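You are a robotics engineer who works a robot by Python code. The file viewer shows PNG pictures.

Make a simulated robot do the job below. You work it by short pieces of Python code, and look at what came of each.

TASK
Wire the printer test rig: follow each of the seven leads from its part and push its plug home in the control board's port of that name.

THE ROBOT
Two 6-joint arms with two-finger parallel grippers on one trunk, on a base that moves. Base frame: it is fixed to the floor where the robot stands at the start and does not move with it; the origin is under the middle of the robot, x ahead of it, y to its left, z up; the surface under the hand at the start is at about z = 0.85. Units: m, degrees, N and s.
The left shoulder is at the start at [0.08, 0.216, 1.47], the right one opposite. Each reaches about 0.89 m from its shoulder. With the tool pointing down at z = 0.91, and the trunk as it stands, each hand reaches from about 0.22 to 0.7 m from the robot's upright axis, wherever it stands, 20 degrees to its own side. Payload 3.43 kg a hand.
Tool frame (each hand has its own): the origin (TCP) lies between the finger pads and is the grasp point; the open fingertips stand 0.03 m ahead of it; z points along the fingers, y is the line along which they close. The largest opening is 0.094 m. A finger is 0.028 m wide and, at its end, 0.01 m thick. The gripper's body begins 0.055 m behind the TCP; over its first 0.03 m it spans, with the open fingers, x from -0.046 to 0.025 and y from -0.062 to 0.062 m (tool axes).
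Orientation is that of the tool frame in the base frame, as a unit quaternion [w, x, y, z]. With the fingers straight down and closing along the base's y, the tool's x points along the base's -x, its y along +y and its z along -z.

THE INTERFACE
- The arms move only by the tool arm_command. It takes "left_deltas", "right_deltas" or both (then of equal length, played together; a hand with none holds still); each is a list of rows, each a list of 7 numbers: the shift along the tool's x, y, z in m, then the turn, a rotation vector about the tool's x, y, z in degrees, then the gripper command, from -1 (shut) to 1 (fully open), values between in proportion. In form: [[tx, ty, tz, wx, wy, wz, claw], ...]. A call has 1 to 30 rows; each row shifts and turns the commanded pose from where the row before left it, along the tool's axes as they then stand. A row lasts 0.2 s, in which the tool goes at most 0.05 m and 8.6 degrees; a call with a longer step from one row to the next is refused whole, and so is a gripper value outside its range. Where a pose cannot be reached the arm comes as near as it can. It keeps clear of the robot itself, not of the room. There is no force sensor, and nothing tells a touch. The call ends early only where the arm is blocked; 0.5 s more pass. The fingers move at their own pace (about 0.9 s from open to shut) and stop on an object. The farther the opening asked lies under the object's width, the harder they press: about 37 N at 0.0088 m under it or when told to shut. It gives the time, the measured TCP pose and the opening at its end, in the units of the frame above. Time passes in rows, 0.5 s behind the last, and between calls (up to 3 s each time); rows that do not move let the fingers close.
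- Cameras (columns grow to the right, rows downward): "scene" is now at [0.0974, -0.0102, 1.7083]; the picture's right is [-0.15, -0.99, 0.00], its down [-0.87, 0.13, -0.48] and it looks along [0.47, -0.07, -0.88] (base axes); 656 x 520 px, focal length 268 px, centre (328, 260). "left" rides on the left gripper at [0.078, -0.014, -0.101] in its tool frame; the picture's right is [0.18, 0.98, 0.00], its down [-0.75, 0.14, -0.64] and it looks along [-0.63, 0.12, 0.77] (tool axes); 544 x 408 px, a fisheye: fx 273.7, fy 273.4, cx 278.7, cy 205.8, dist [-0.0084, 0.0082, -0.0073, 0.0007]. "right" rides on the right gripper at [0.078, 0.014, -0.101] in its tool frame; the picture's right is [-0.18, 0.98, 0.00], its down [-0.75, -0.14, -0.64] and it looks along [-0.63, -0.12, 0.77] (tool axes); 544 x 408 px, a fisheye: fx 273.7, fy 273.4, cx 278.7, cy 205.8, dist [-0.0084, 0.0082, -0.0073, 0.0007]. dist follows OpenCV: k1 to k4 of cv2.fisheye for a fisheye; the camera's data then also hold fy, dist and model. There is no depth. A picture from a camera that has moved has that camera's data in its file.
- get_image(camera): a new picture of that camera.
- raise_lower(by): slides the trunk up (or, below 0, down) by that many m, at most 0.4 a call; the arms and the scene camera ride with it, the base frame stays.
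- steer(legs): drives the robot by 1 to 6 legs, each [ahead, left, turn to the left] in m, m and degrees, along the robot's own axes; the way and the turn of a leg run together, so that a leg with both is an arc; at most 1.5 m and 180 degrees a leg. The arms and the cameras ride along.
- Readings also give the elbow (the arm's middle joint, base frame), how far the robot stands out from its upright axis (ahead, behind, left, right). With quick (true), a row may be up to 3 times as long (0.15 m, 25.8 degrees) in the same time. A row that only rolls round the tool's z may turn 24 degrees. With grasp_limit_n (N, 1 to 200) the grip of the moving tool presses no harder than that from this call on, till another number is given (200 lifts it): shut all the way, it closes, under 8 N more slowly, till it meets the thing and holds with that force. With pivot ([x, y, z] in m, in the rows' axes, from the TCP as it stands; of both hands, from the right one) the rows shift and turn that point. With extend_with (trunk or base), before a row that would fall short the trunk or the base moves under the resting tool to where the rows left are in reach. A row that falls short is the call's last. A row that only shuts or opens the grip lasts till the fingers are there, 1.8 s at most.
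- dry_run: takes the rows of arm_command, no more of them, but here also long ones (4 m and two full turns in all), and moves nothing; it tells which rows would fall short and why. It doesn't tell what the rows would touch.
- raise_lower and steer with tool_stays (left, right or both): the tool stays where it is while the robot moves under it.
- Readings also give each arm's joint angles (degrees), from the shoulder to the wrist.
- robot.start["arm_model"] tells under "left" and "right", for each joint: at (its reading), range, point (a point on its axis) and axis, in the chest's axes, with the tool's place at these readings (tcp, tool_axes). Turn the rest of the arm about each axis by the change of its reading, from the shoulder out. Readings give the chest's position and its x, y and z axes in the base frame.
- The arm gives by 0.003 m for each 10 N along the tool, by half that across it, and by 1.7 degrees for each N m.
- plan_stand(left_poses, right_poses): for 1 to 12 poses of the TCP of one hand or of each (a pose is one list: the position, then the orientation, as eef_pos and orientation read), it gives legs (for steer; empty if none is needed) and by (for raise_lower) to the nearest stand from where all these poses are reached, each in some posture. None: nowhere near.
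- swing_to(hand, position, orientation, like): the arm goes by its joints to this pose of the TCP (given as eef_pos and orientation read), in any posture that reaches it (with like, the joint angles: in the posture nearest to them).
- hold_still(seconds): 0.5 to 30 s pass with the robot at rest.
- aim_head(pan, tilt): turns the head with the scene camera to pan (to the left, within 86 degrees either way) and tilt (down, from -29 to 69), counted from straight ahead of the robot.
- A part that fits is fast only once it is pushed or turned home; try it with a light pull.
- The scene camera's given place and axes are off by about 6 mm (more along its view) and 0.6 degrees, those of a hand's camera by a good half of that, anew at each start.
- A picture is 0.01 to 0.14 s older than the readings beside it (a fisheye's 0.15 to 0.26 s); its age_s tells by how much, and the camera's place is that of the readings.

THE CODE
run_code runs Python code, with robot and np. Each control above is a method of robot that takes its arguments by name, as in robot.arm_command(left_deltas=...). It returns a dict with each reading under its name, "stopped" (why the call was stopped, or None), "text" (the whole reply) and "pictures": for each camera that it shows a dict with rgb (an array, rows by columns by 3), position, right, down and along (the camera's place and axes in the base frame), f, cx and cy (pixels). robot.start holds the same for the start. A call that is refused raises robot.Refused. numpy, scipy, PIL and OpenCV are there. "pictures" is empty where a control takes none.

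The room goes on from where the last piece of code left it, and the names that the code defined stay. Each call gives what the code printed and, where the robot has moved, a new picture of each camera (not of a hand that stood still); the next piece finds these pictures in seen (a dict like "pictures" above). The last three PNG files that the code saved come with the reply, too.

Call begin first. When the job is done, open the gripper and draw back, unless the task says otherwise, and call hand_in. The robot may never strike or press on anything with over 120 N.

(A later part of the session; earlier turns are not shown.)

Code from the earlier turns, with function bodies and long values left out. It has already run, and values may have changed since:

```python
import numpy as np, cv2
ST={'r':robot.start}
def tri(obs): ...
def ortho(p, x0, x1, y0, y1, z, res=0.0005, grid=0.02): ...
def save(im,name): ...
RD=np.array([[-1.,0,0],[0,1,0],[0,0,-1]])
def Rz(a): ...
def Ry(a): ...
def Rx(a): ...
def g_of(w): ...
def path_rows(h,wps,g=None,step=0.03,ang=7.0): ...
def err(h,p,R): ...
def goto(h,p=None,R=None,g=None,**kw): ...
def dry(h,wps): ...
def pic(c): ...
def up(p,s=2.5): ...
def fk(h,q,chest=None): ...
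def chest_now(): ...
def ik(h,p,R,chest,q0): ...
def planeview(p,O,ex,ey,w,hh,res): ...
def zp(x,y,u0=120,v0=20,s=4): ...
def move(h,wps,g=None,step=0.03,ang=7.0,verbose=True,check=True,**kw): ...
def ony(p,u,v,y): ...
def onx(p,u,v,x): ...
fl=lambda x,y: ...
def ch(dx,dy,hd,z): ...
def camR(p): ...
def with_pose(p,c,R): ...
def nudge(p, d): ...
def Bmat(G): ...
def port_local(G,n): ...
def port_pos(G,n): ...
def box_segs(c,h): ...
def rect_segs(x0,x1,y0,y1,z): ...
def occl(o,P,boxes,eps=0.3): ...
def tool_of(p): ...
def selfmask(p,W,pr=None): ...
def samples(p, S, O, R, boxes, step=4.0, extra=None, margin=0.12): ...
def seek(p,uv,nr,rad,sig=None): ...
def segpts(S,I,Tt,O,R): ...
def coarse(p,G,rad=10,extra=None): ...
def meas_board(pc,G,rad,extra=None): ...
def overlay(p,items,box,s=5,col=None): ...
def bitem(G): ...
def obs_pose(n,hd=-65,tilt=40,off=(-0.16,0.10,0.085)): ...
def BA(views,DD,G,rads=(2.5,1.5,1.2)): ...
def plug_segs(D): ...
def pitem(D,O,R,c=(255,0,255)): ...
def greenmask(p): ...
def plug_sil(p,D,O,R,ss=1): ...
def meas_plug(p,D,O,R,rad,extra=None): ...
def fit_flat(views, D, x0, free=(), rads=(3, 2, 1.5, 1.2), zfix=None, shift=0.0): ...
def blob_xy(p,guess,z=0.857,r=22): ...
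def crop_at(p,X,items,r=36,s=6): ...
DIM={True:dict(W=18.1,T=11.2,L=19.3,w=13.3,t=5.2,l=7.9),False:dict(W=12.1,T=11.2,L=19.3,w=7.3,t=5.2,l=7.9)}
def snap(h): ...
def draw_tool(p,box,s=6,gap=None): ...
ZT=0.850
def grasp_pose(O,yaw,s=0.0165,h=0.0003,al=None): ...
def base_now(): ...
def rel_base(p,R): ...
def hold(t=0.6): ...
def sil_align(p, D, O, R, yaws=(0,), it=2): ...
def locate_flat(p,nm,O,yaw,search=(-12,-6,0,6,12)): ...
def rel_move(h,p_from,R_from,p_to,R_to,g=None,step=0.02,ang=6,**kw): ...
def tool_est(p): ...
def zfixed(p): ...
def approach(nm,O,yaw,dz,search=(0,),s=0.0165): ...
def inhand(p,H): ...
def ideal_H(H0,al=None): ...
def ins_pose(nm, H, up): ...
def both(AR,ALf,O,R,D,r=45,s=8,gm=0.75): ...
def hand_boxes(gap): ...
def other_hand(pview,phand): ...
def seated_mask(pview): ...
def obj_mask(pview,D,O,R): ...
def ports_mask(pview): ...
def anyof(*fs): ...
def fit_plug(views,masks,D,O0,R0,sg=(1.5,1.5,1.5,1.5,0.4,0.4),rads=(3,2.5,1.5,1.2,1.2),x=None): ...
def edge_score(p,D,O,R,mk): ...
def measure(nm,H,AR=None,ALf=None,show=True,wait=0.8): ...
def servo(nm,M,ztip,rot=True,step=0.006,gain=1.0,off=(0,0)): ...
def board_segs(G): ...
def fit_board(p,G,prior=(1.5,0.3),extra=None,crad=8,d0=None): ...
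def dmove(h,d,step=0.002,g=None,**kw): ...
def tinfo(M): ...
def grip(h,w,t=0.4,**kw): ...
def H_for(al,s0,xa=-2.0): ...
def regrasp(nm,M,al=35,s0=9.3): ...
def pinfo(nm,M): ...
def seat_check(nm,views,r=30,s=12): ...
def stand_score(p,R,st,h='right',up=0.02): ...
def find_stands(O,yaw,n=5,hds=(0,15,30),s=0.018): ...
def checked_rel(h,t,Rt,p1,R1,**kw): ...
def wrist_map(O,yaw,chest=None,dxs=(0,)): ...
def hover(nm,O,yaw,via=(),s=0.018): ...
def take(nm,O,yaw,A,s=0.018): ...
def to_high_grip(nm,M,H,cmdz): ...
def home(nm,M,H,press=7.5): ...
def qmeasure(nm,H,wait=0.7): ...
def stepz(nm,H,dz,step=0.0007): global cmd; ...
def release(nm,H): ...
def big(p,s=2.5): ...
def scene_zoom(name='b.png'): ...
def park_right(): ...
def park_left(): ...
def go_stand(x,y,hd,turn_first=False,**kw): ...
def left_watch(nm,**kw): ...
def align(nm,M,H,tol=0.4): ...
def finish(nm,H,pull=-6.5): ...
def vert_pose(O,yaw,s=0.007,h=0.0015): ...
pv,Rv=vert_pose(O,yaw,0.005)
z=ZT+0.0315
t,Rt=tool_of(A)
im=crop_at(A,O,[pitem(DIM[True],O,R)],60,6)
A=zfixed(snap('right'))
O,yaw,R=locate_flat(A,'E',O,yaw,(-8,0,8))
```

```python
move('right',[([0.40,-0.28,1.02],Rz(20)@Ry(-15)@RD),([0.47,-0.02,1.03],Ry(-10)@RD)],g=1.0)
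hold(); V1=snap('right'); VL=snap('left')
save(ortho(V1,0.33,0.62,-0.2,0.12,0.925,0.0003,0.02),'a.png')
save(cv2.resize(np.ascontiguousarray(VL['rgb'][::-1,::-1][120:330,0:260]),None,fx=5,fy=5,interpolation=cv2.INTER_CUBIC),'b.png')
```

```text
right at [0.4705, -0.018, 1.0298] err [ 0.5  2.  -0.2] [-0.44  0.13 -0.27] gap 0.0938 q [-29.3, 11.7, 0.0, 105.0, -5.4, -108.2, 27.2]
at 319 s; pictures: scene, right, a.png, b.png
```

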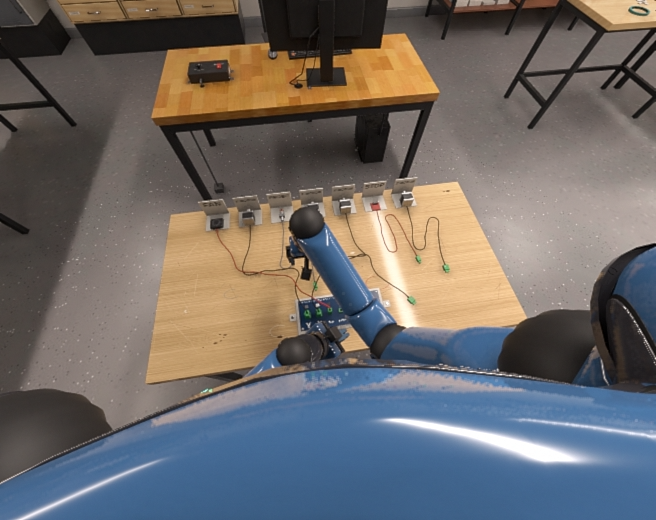

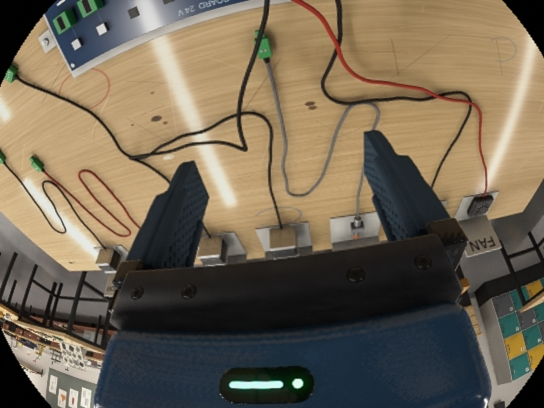

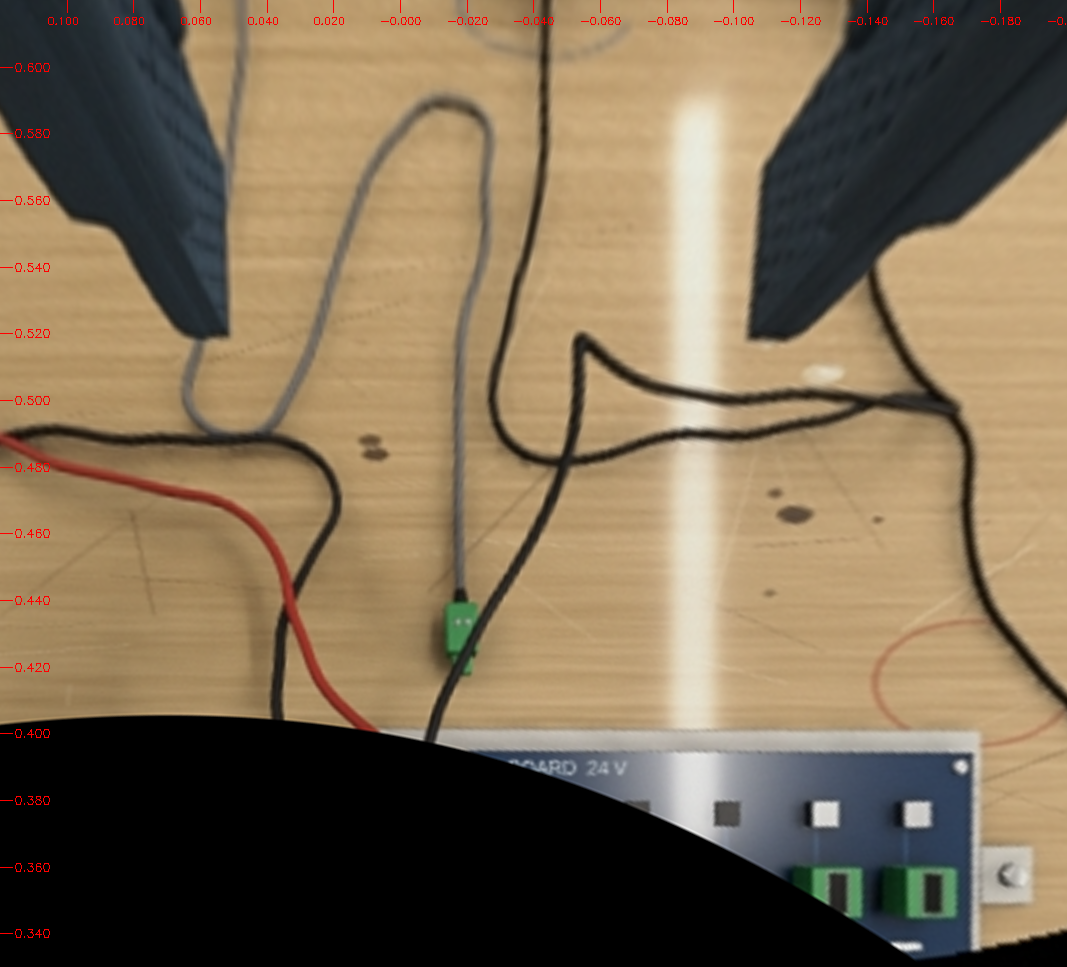

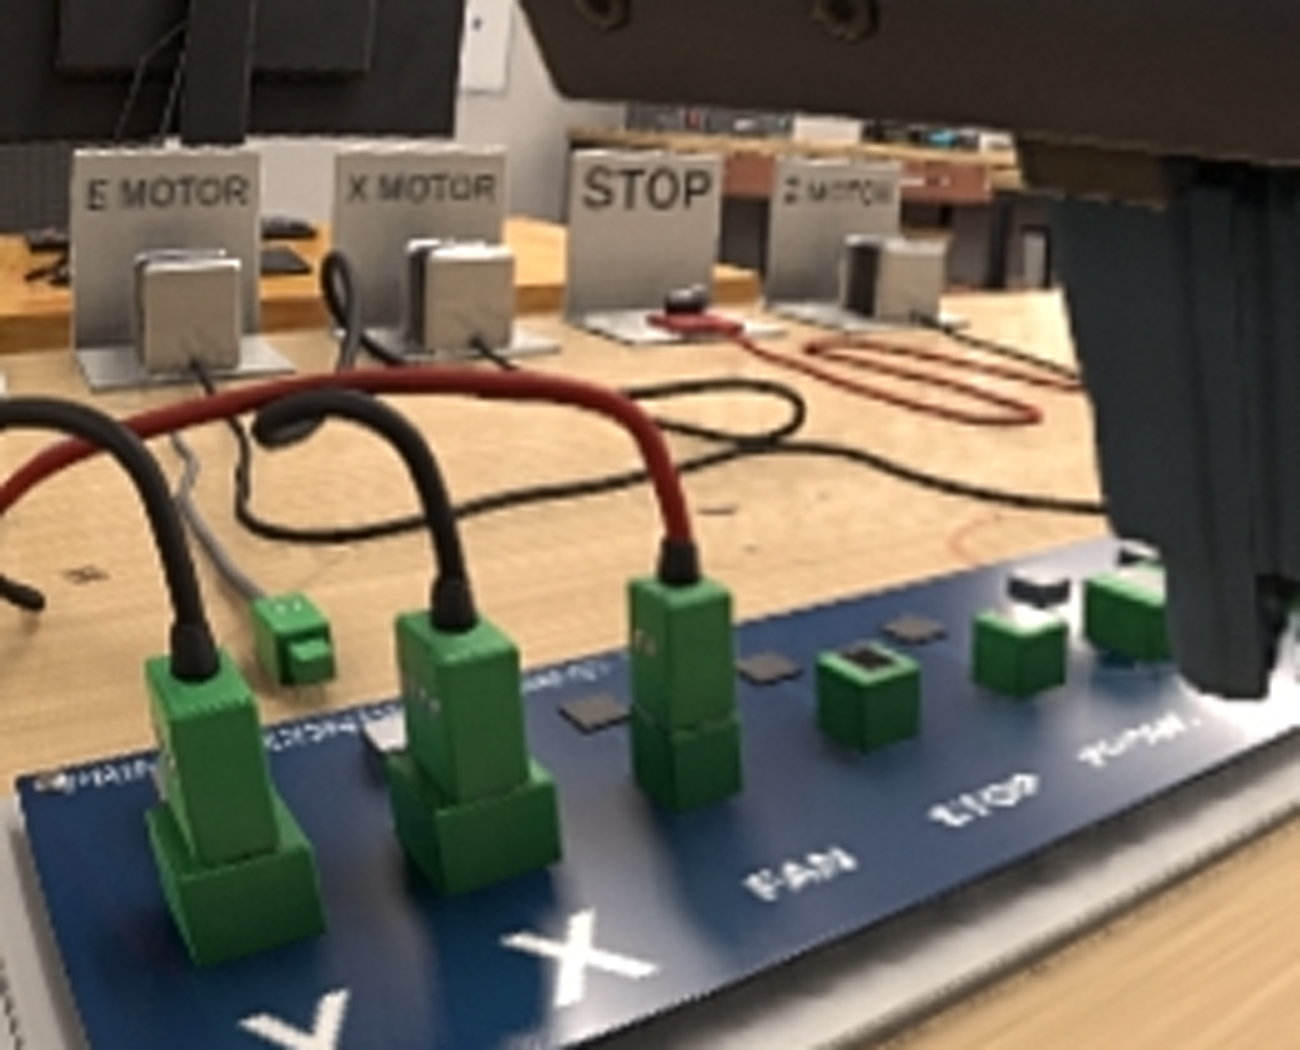

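```python
grip('right',0.004)
move('right',[([0.464,-0.003,0.97],RD),([0.464,-0.003,0.903],RD)],step=0.012)
move('right',[([0.458,-0.125,0.903],RD)],step=0.008)
hold(1.0); VL=snap('left'); S=scene_zoom()
save(cv2.resize(np.ascontiguousarray(VL['rgb'][::-1,::-1][120:330,0:260]),None,fx=5,fy=5,interpolation=cv2.INTER_CUBIC),'a.png')
```

```text
right at [0.4644, -0.0041, 0.9013] err [ 0.4 -1.1 -1.7] [ 0.    0.   -0.11] gap 0.0047 q [-29.1, 14.0, 0.0, 79.1, 0.0, -93.1, 28.9]
right at [0.4582, -0.1261, 0.902] err [ 0.2 -1.1 -1. ] [ 0.11  0.   -0.11] gap 0.0047 q [-13.7, 5.6, 0.0, 90.2, 0.1, -95.8, 13.5]
at 330 s; pictures: scene, right, b.png, a.png
```

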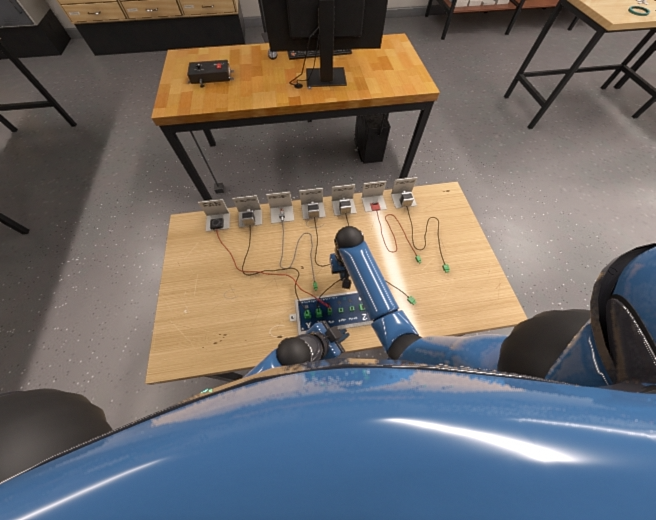

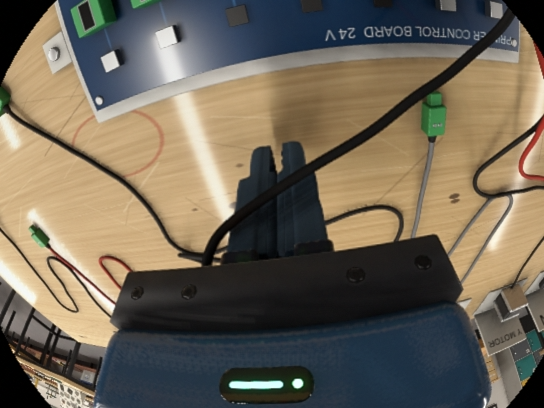

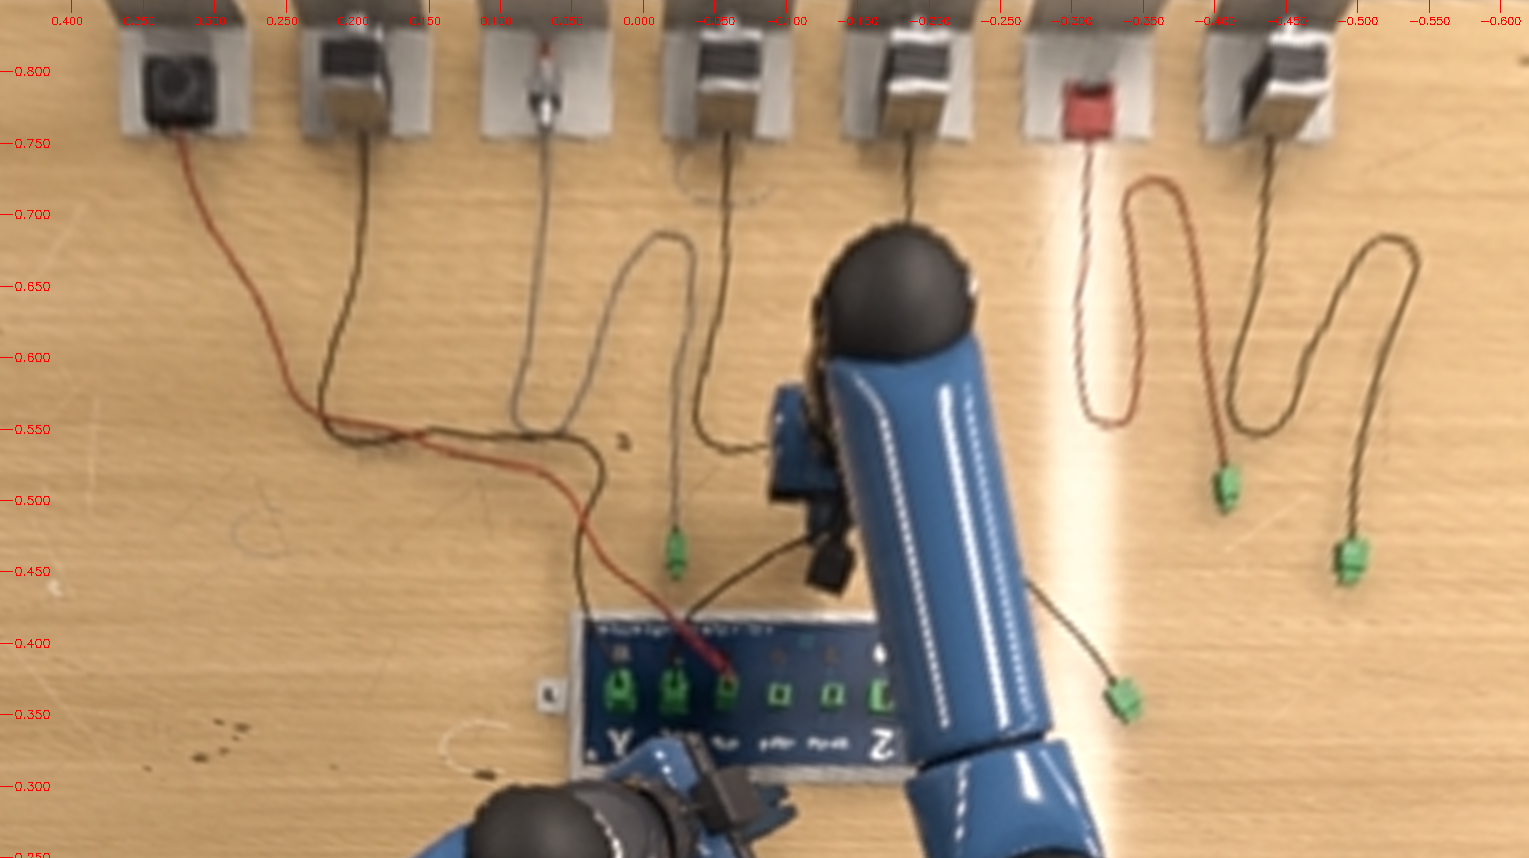

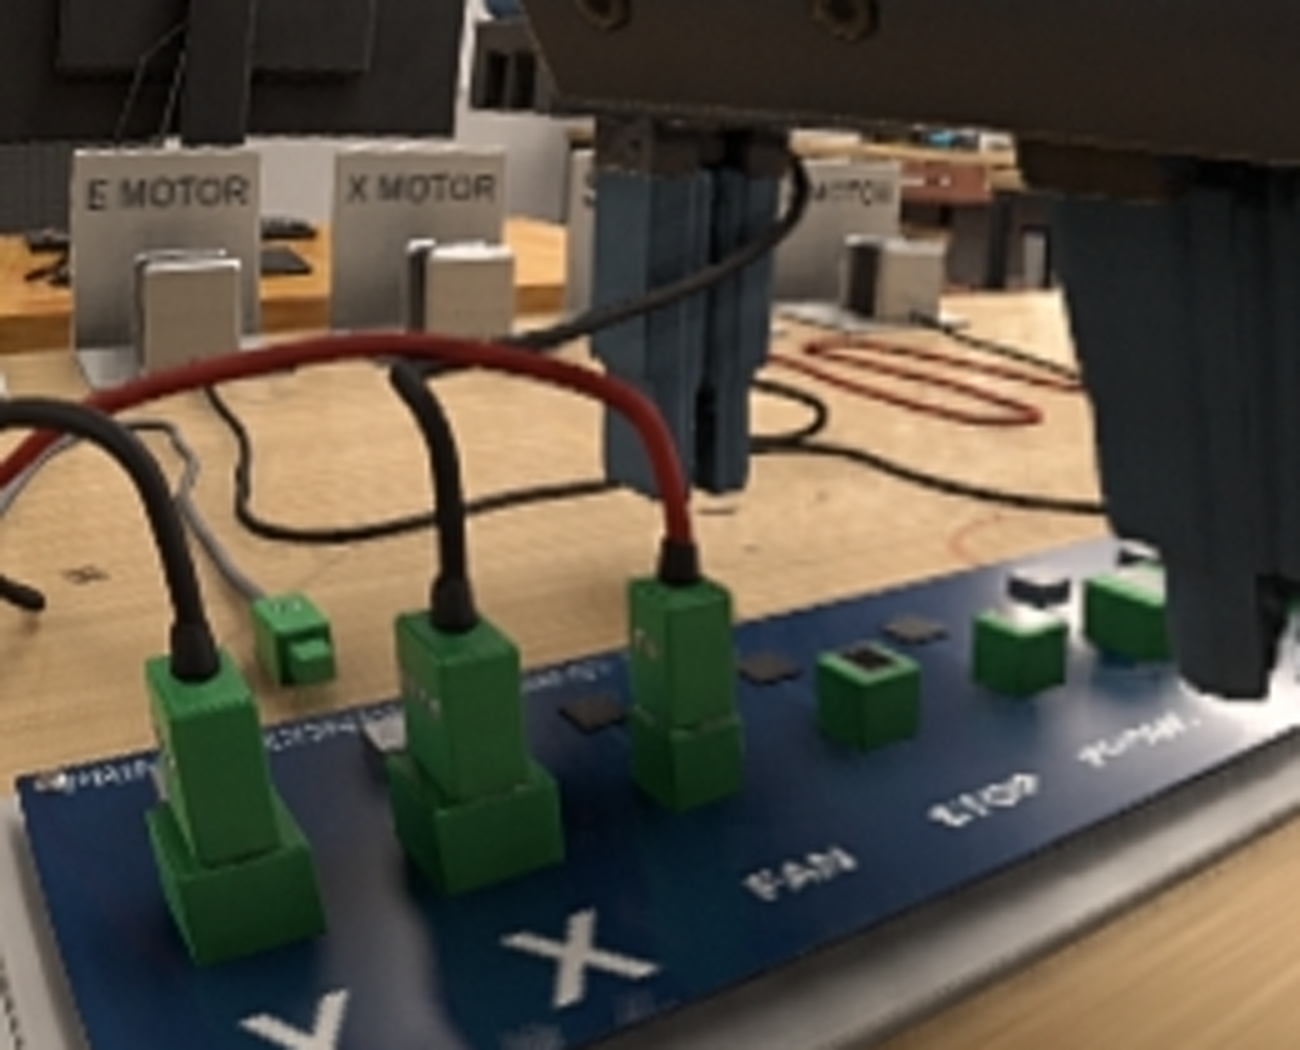

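```python
move('right',[([0.458,-0.145,0.903],RD)],step=0.008); hold(2.0)
move('right',[([0.464,-0.02,0.903],RD)],step=0.01)
move('right',[([0.464,-0.01,0.98],RD),([0.47,-0.02,1.04],Ry(-10)@RD)],step=0.015)
hold(1.0); V1=snap('right'); VL=snap('left'); S=scene_zoom()
save(cv2.resize(np.ascontiguousarray(VL['rgb'][::-1,::-1][120:330,0:260]),None,fx=5,fy=5,interpolation=cv2.INTER_CUBIC),'a.png')
```

```text
right at [0.4579, -0.1455, 0.9035] err [-0.1 -0.5  0.5] [ 0.   -0.11  0.57] gap 0.0044 q [-10.9, 4.9, 0.0, 91.3, 0.1, -96.2, 10.3]
right at [0.4649, -0.019, 0.9023] err [ 0.9  1.  -0.7] [0.34 0.34 0.  ] gap 0.0048 q [-26.9, 12.8, 0.0, 81.0, 0.5, -93.8, 26.7]
right at [0.4693, -0.0208, 1.043] err [-0.7 -0.8  3. ] [ 0.13  0.02 -0.22] gap 0.0048 q [-29.0, 12.1, 0.0, 106.9, -4.9, -110.1, 26.7]
at 340 s; pictures: scene, right, b.png, a.png
```

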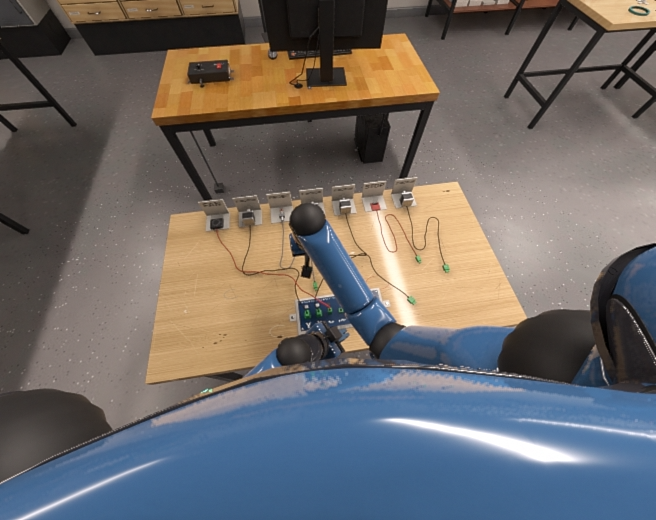

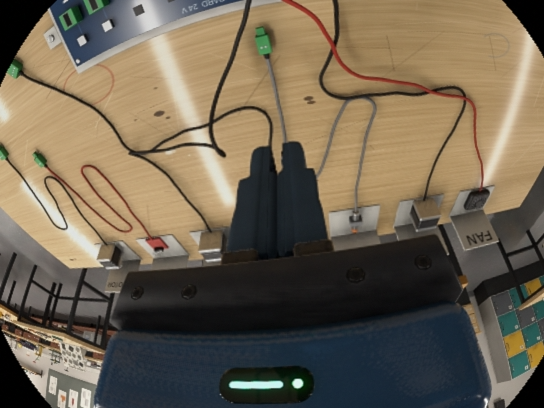

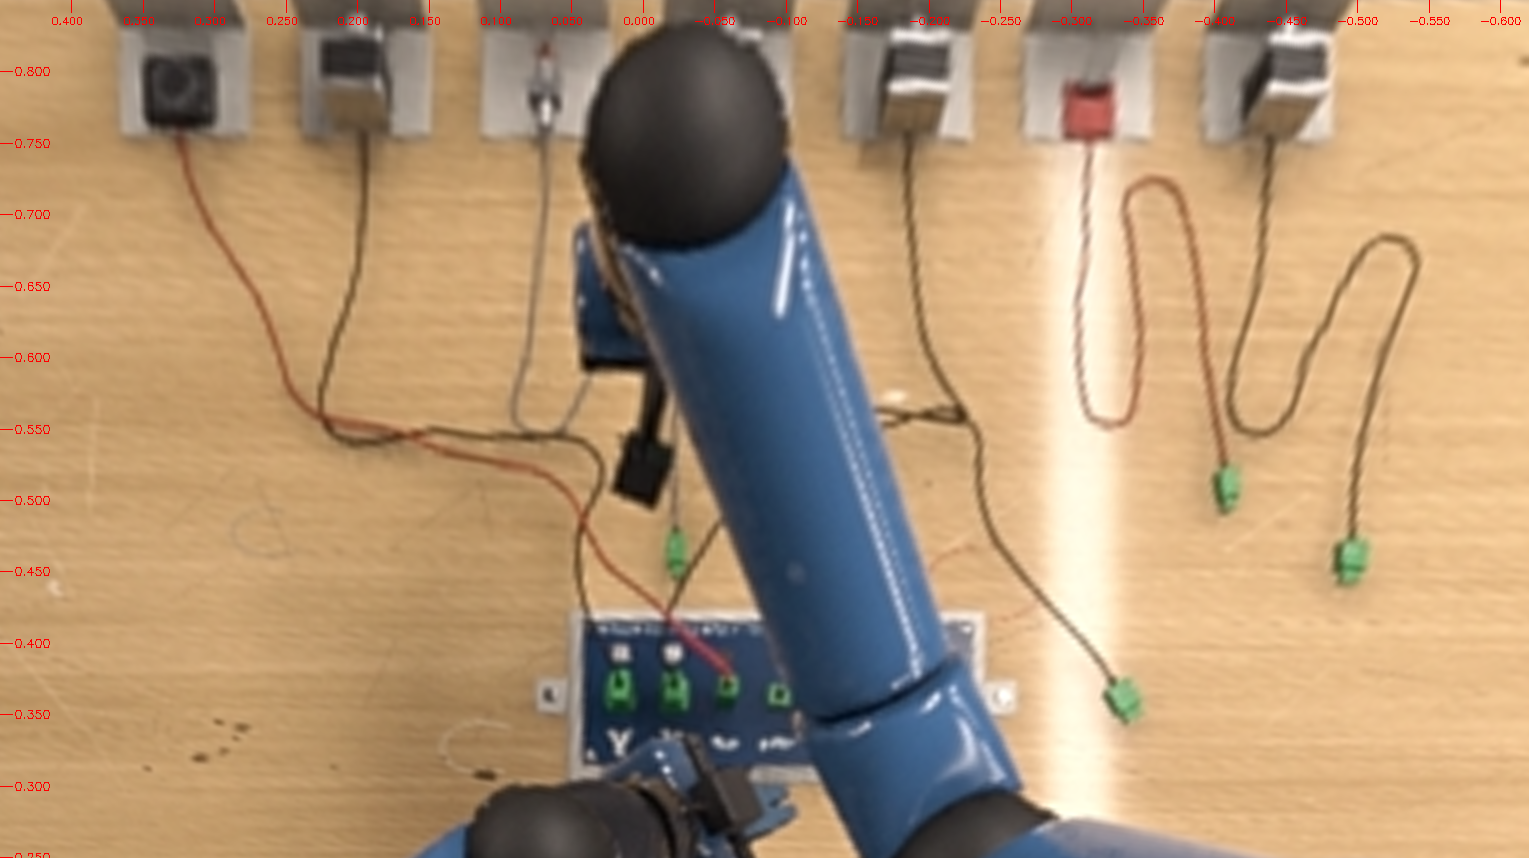

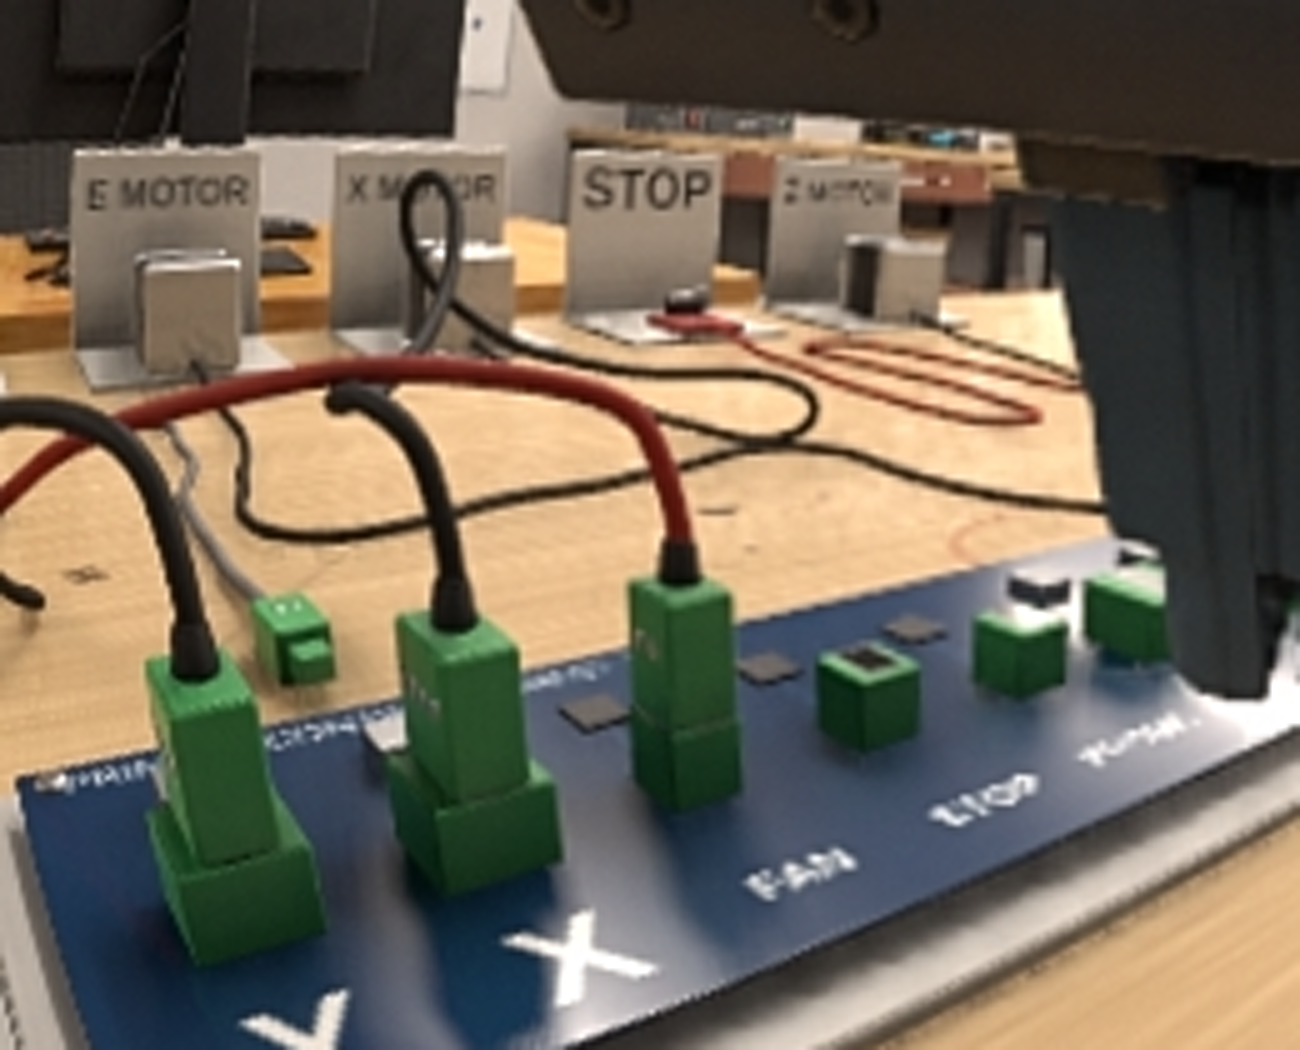

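```python
move('right',[([0.45,-0.15,1.06],Ry(-20)@RD),([0.44,-0.34,1.02],Ry(-15)@RD)])
park_left()
go_stand(0.075,0,0)
wrist_map([0.480,-0.407],3)
O,yaw,A=hover('STOP',[0.480,-0.407],3,via=[([0.50,-0.405,0.96],RD)])
```

```text
right at [0.4385, -0.3413, 1.0195] err [-1.5 -1.3 -0.5] [-0.14 -0.06  0.21] gap 0.0048 q [21.6, -0.7, 0.0, 117.7, 5.6, -102.8, -20.3]
left at [0.4211, 0.2761, 1.0784] err [ 2.8 -0.7 -1.6] [0.07 0.16 0.19] gap 0.0024 q [20.2, -13.2, 0.0, 135.5, 16.5, -91.2, -25.1]
base [ 0.073  0.    -0.172] 1.4697 [0.4951, 0.2778, 1.0779] [0.5147, -0.3394, 1.0204]
0 0    -92   -99  -103  -106  -107  -106  -104  x  5
0 0.015    -95  -102  -106  -109  -110  -110  -109  -104
0 0.03    -97  -104  -109  -112  -113  -114  -113  -111
0 0.05   -101  -108  -112  x  1  x  9  x 11  x 10  x  5
right at [0.5001, -0.4055, 0.903] err [ 2.7  0.6 -0.4] [-0.08  0.26 -0.05] gap 0.0267 q [23.1, 18.7, 0.0, 69.4, -11.3, -109.8, -27.9]
STOP flat at [ 485.  -407.   855.6    8.5] res 0.33 cover 0.55
at 351 s; pictures: scene, right, left, a.png
```

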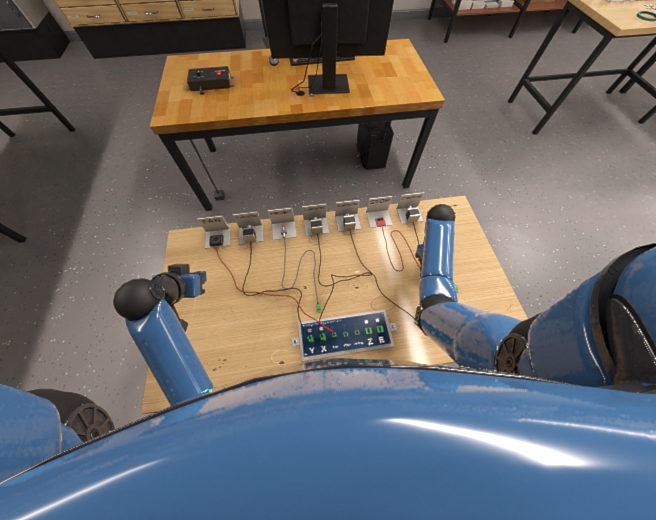

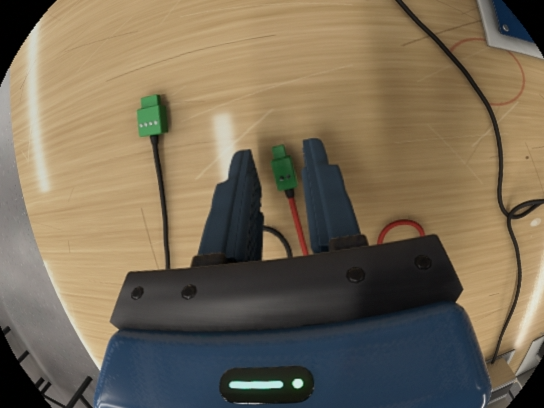

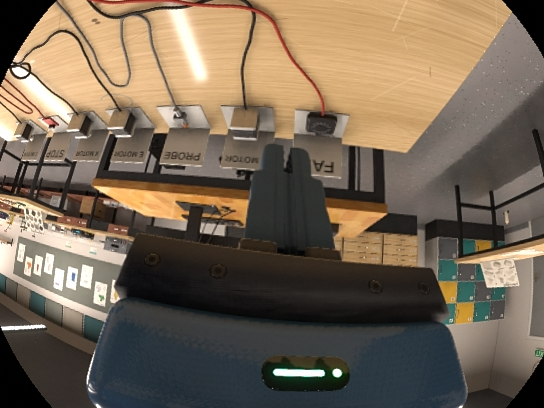

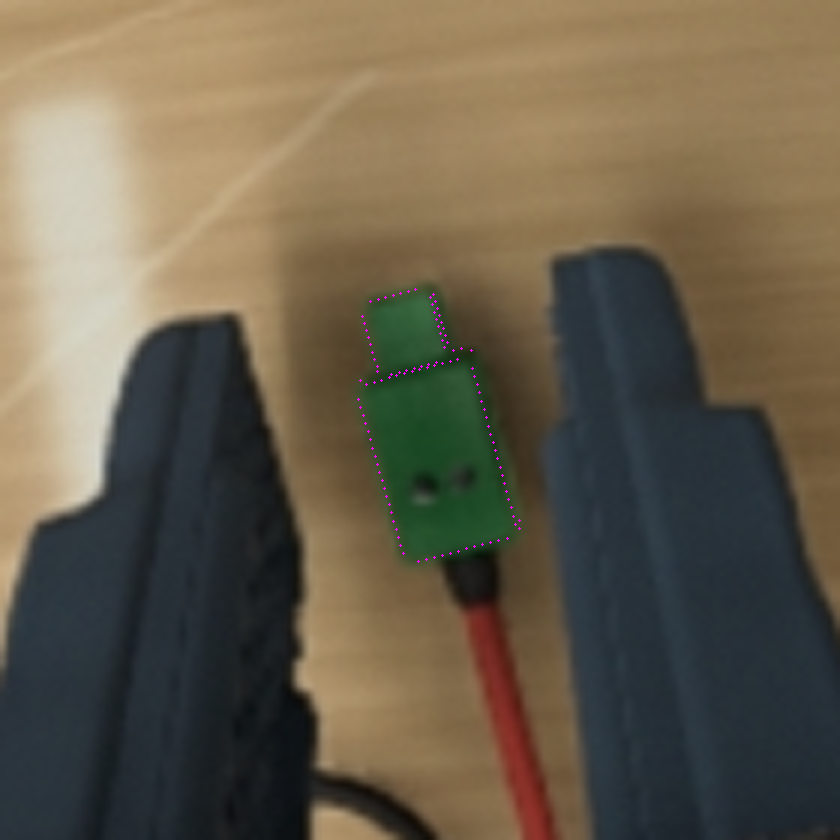

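```python
H=take('STOP',O,yaw,A); print(H[0]*1000)
```

```text
STOP flat at [ 484.9 -407.8  855.6    6.6] res 0.34 cover 0.53
   corner s,side,h [17.7  0.5] 7.3 q [19.0, 32.2, 0.0, 39.3, -18.1, -107.1, -27.8]
STOP flat at [ 484.8 -407.4  855.6    7.4] res 0.28 cover 0.52
   corner s,side,h [17.5 -0.8] 1.4 q [19.5, 34.8, 0.0, 33.1, -17.2, -104.6, -25.6]
gap 0.0117
right at [0.492, -0.4071, 0.9306] err [ 0.6 -0.6 -0.8] [0.33 0.08 0.23] gap 0.0117 q [28.0, 7.4, 0.0, 92.9, -2.8, -104.5, -36.5]
gap 0.0117
[ 2.06265699  0.         38.04845269]
at 360 s; pictures: scene, right, a.png
```

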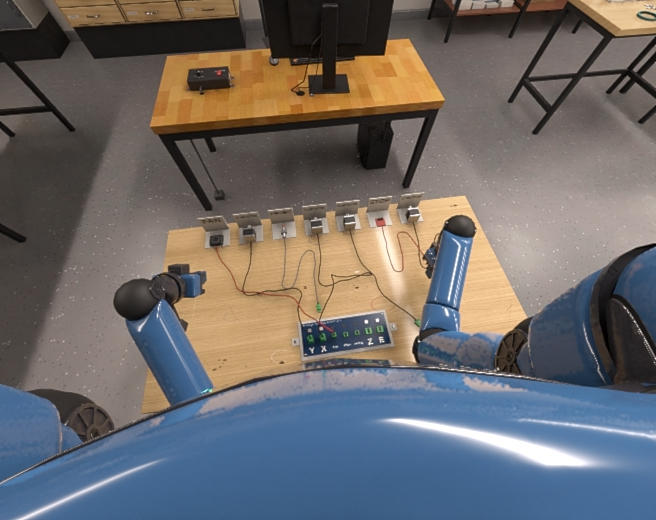

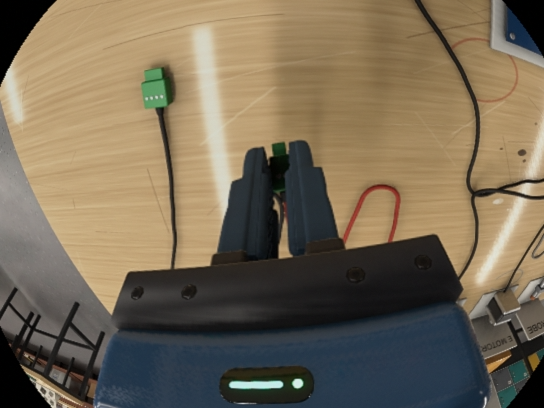

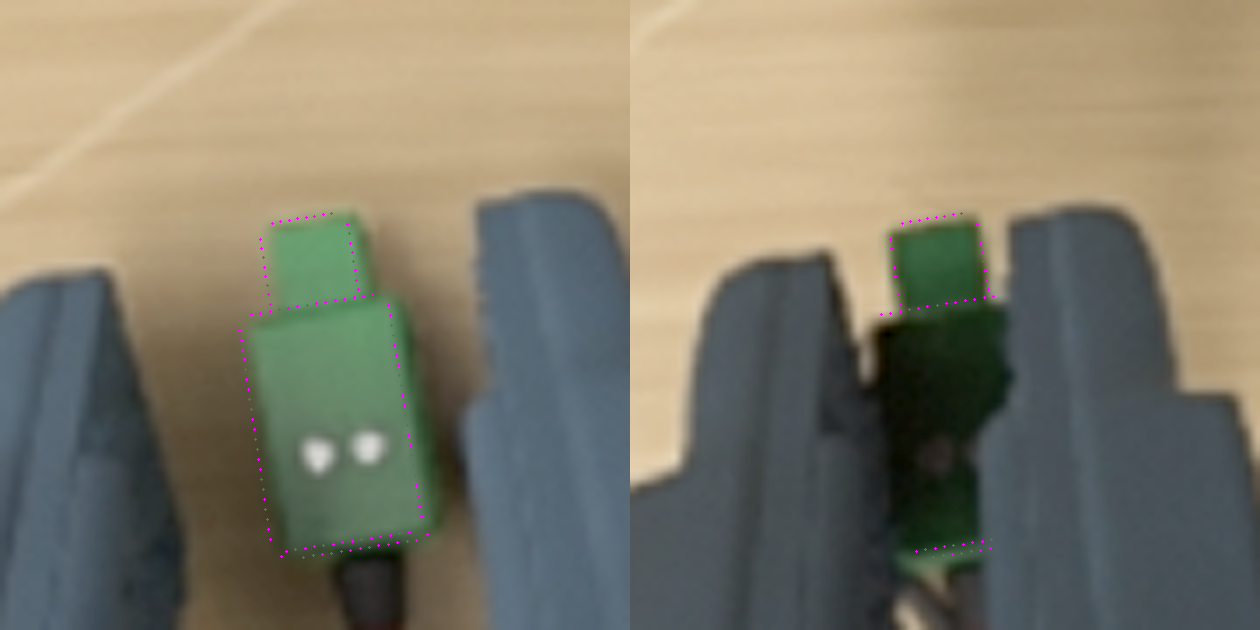

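```python
move('right',[([0.47,-0.38,0.96],Rz(10)@Ry(-10)@RD),([0.44,-0.32,0.965],Rz(30)@Ry(-25)@RD)],step=0.015,ang=6)
go_stand(0.0,-0.036,0.0,tool_stays='right')
p,R=ins_pose('STOP',H,0.022)
move('right',[([0.38,-0.22,0.96],Rz(65)@Ry(-42)@RD),(p+[0,-0.02,0.03],R),(p,R)],step=0.015,ang=6)
left_watch('STOP')
M=measure('STOP',H,wait=1.0)
```

```text
right at [0.4402, -0.3198, 0.965] err [0.2 0.2 0. ] [-0.2  -0.16 -0.02] gap 0.0117 q [34.7, -15.5, 0.0, 119.4, 22.4, -92.2, -61.6]
base [ 0.001 -0.039 -0.086] 1.4692 [0.421, 0.2413, 1.0777] [0.4398, -0.3199, 0.9647]
right at [0.3421, -0.1248, 0.9235] err [-1.1 -2.4  0. ] [ 0.01  0.21 -0.22] gap 0.0117 q [5.8, -13.9, 0.0, 101.0, 49.8, -92.5, -95.6]
left at [0.2528, -0.1077, 0.9325] err [ 0.8 -0.5 -0.7] [-0.11  0.15  0.06] gap 0.0024 q [-54.6, -24.2, 0.0, 114.7, 8.4, -51.2, -13.2]
cams [ 1.1  0.7 -0.8 -0.   0.  -0.1] 0.2 277 | [-0.3 -0.5  0.3 -0.1 -0.  -0. ] 0.19 197
plug shift in hand [ 0.21 -0.33  0.48  0.39 -0.18 -0.13] res 0.15 [37, 62]  TIP [-2.29 -1.87 17.05] tilt [ 0.54  0.19 -0.4 ]
at 373 s; pictures: scene, right, left, a.png
```

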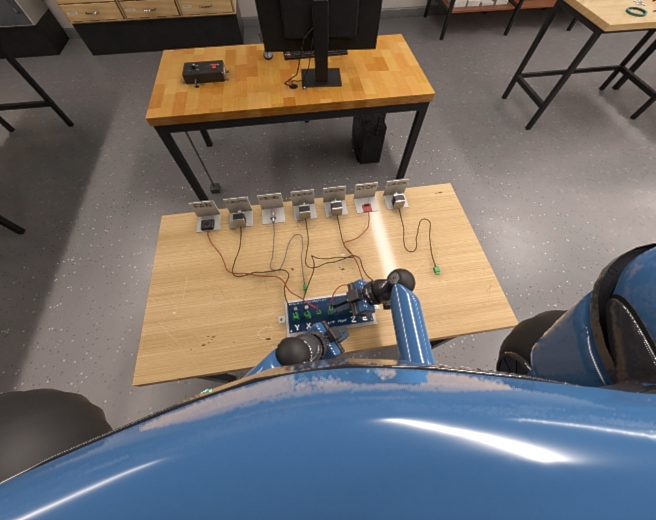

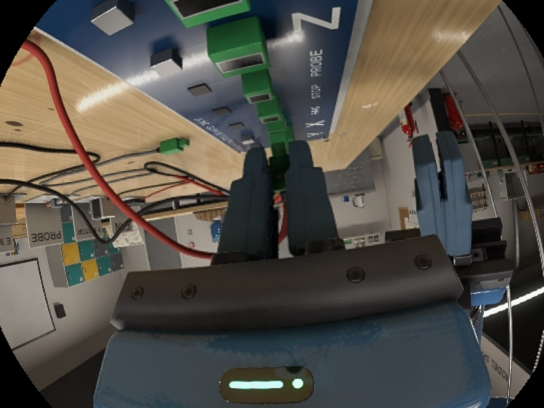

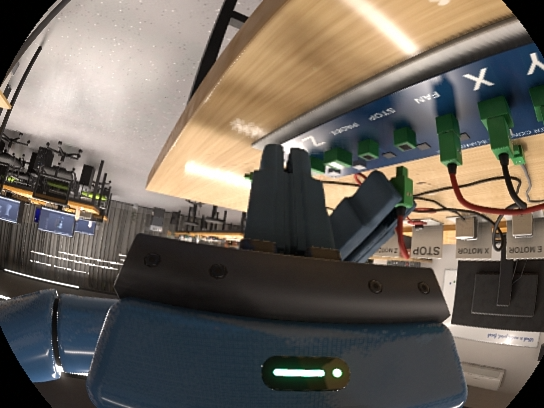

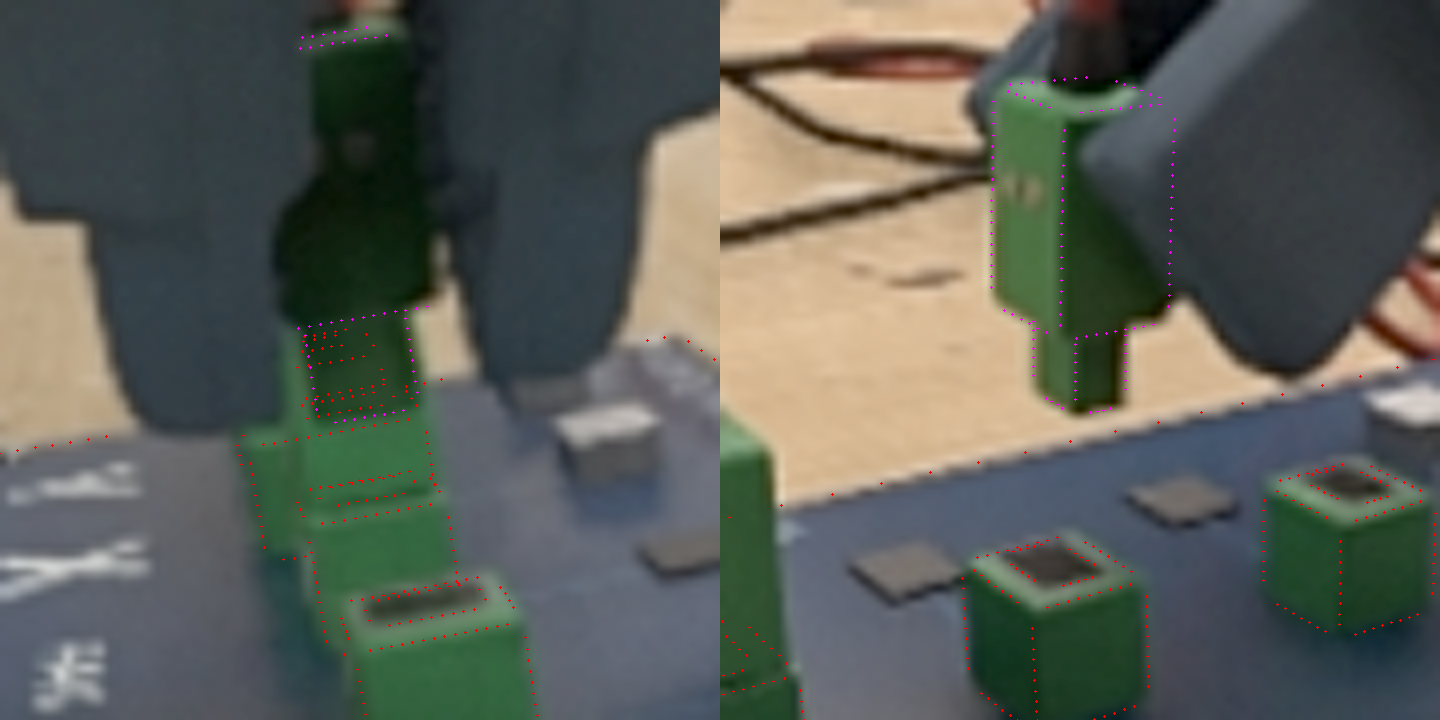

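```python
M,H=align('STOP',M,H)
if np.abs(M['tip'][:2]).max()<0.45:
    cmd=M['tip'][2]; M=stepz('STOP',H,-(cmd+5.0),0.002); pinfo('STOP',M)
    if M['tip'][2]<-1.5:
        for dz in(-4,-2.5,-2.5):
            M=stepz('STOP',H,dz,0.0012); pinfo('STOP',M)
    save(M['im'],'b.png')
```

```text
cams [ 1.  -0.6 -0.4  0.1  0.  -0.2] 0.23 289 | [-0.4 -0.3  0.3 -0.  -0.  -0.1] 0.21 183
plug shift in hand [-0.04 -0.2   0.19  1.03 -0.04 -0.08] res 0.18 [35, 55]  TIP [0.51 0.81 1.99] tilt [ 1.14  0.32 -0.35]
cams [-0.8  0.8 -0.4  0.  -0.1 -0.1] 0.26 290 | [-0.1 -0.4  0.4 -0.1 -0.1 -0.1] 0.21 174
plug shift in hand [ 0.04 -0.26  0.17  0.96 -0.06 -0.02] res 0.16 [37, 58]  TIP [ 0.55 -0.19  1.68] tilt [ 1.08  0.26 -0.27]
cams [-0.  -1.4 -0.8 -0.2  0.2 -0.1] 0.28 301 | [-0.1 -0.5  0.5 -0.1 -0.1 -0.1] 0.2 172
plug shift in hand [-0.04 -0.51  0.26  0.69 -0.01 -0.14] res 0.17 [39, 59]  TIP [-0.25  0.14  1.56] tilt [ 0.96  0.19 -0.32]
cmd -5.0 tip -1.74 defl -3.26 toolz 906.71 tilt 0.55 [-0.12  0.1 ]
   tool z 906.7 tool tilt [ 0.55  0.23 -0.1 ] port edge at tool z 36.2
cmd -9.0 tip -5.65 defl -3.35 toolz 902.79 tilt 0.73 [0.28 0.15]
   tool z 902.8 tool tilt [ 0.73  0.28 -0.14] port edge at tool z 33.9
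cmd -11.5 tip -7.21 defl -4.29 toolz 901.13 tilt 0.94 [ 0.66 -0.21]
   tool z 901.1 tool tilt [ 0.94  0.11 -0.02] port edge at tool z 32.6
cmd -14.0 tip -7.26 defl -6.74 toolz 901.05 tilt 1.01 [ 0.6  -0.13]
   tool z 901.1 tool tilt [1.01 0.03 0.04] port edge at tool z 33.0
at 384 s; pictures: scene, right, a.png, b.png
```

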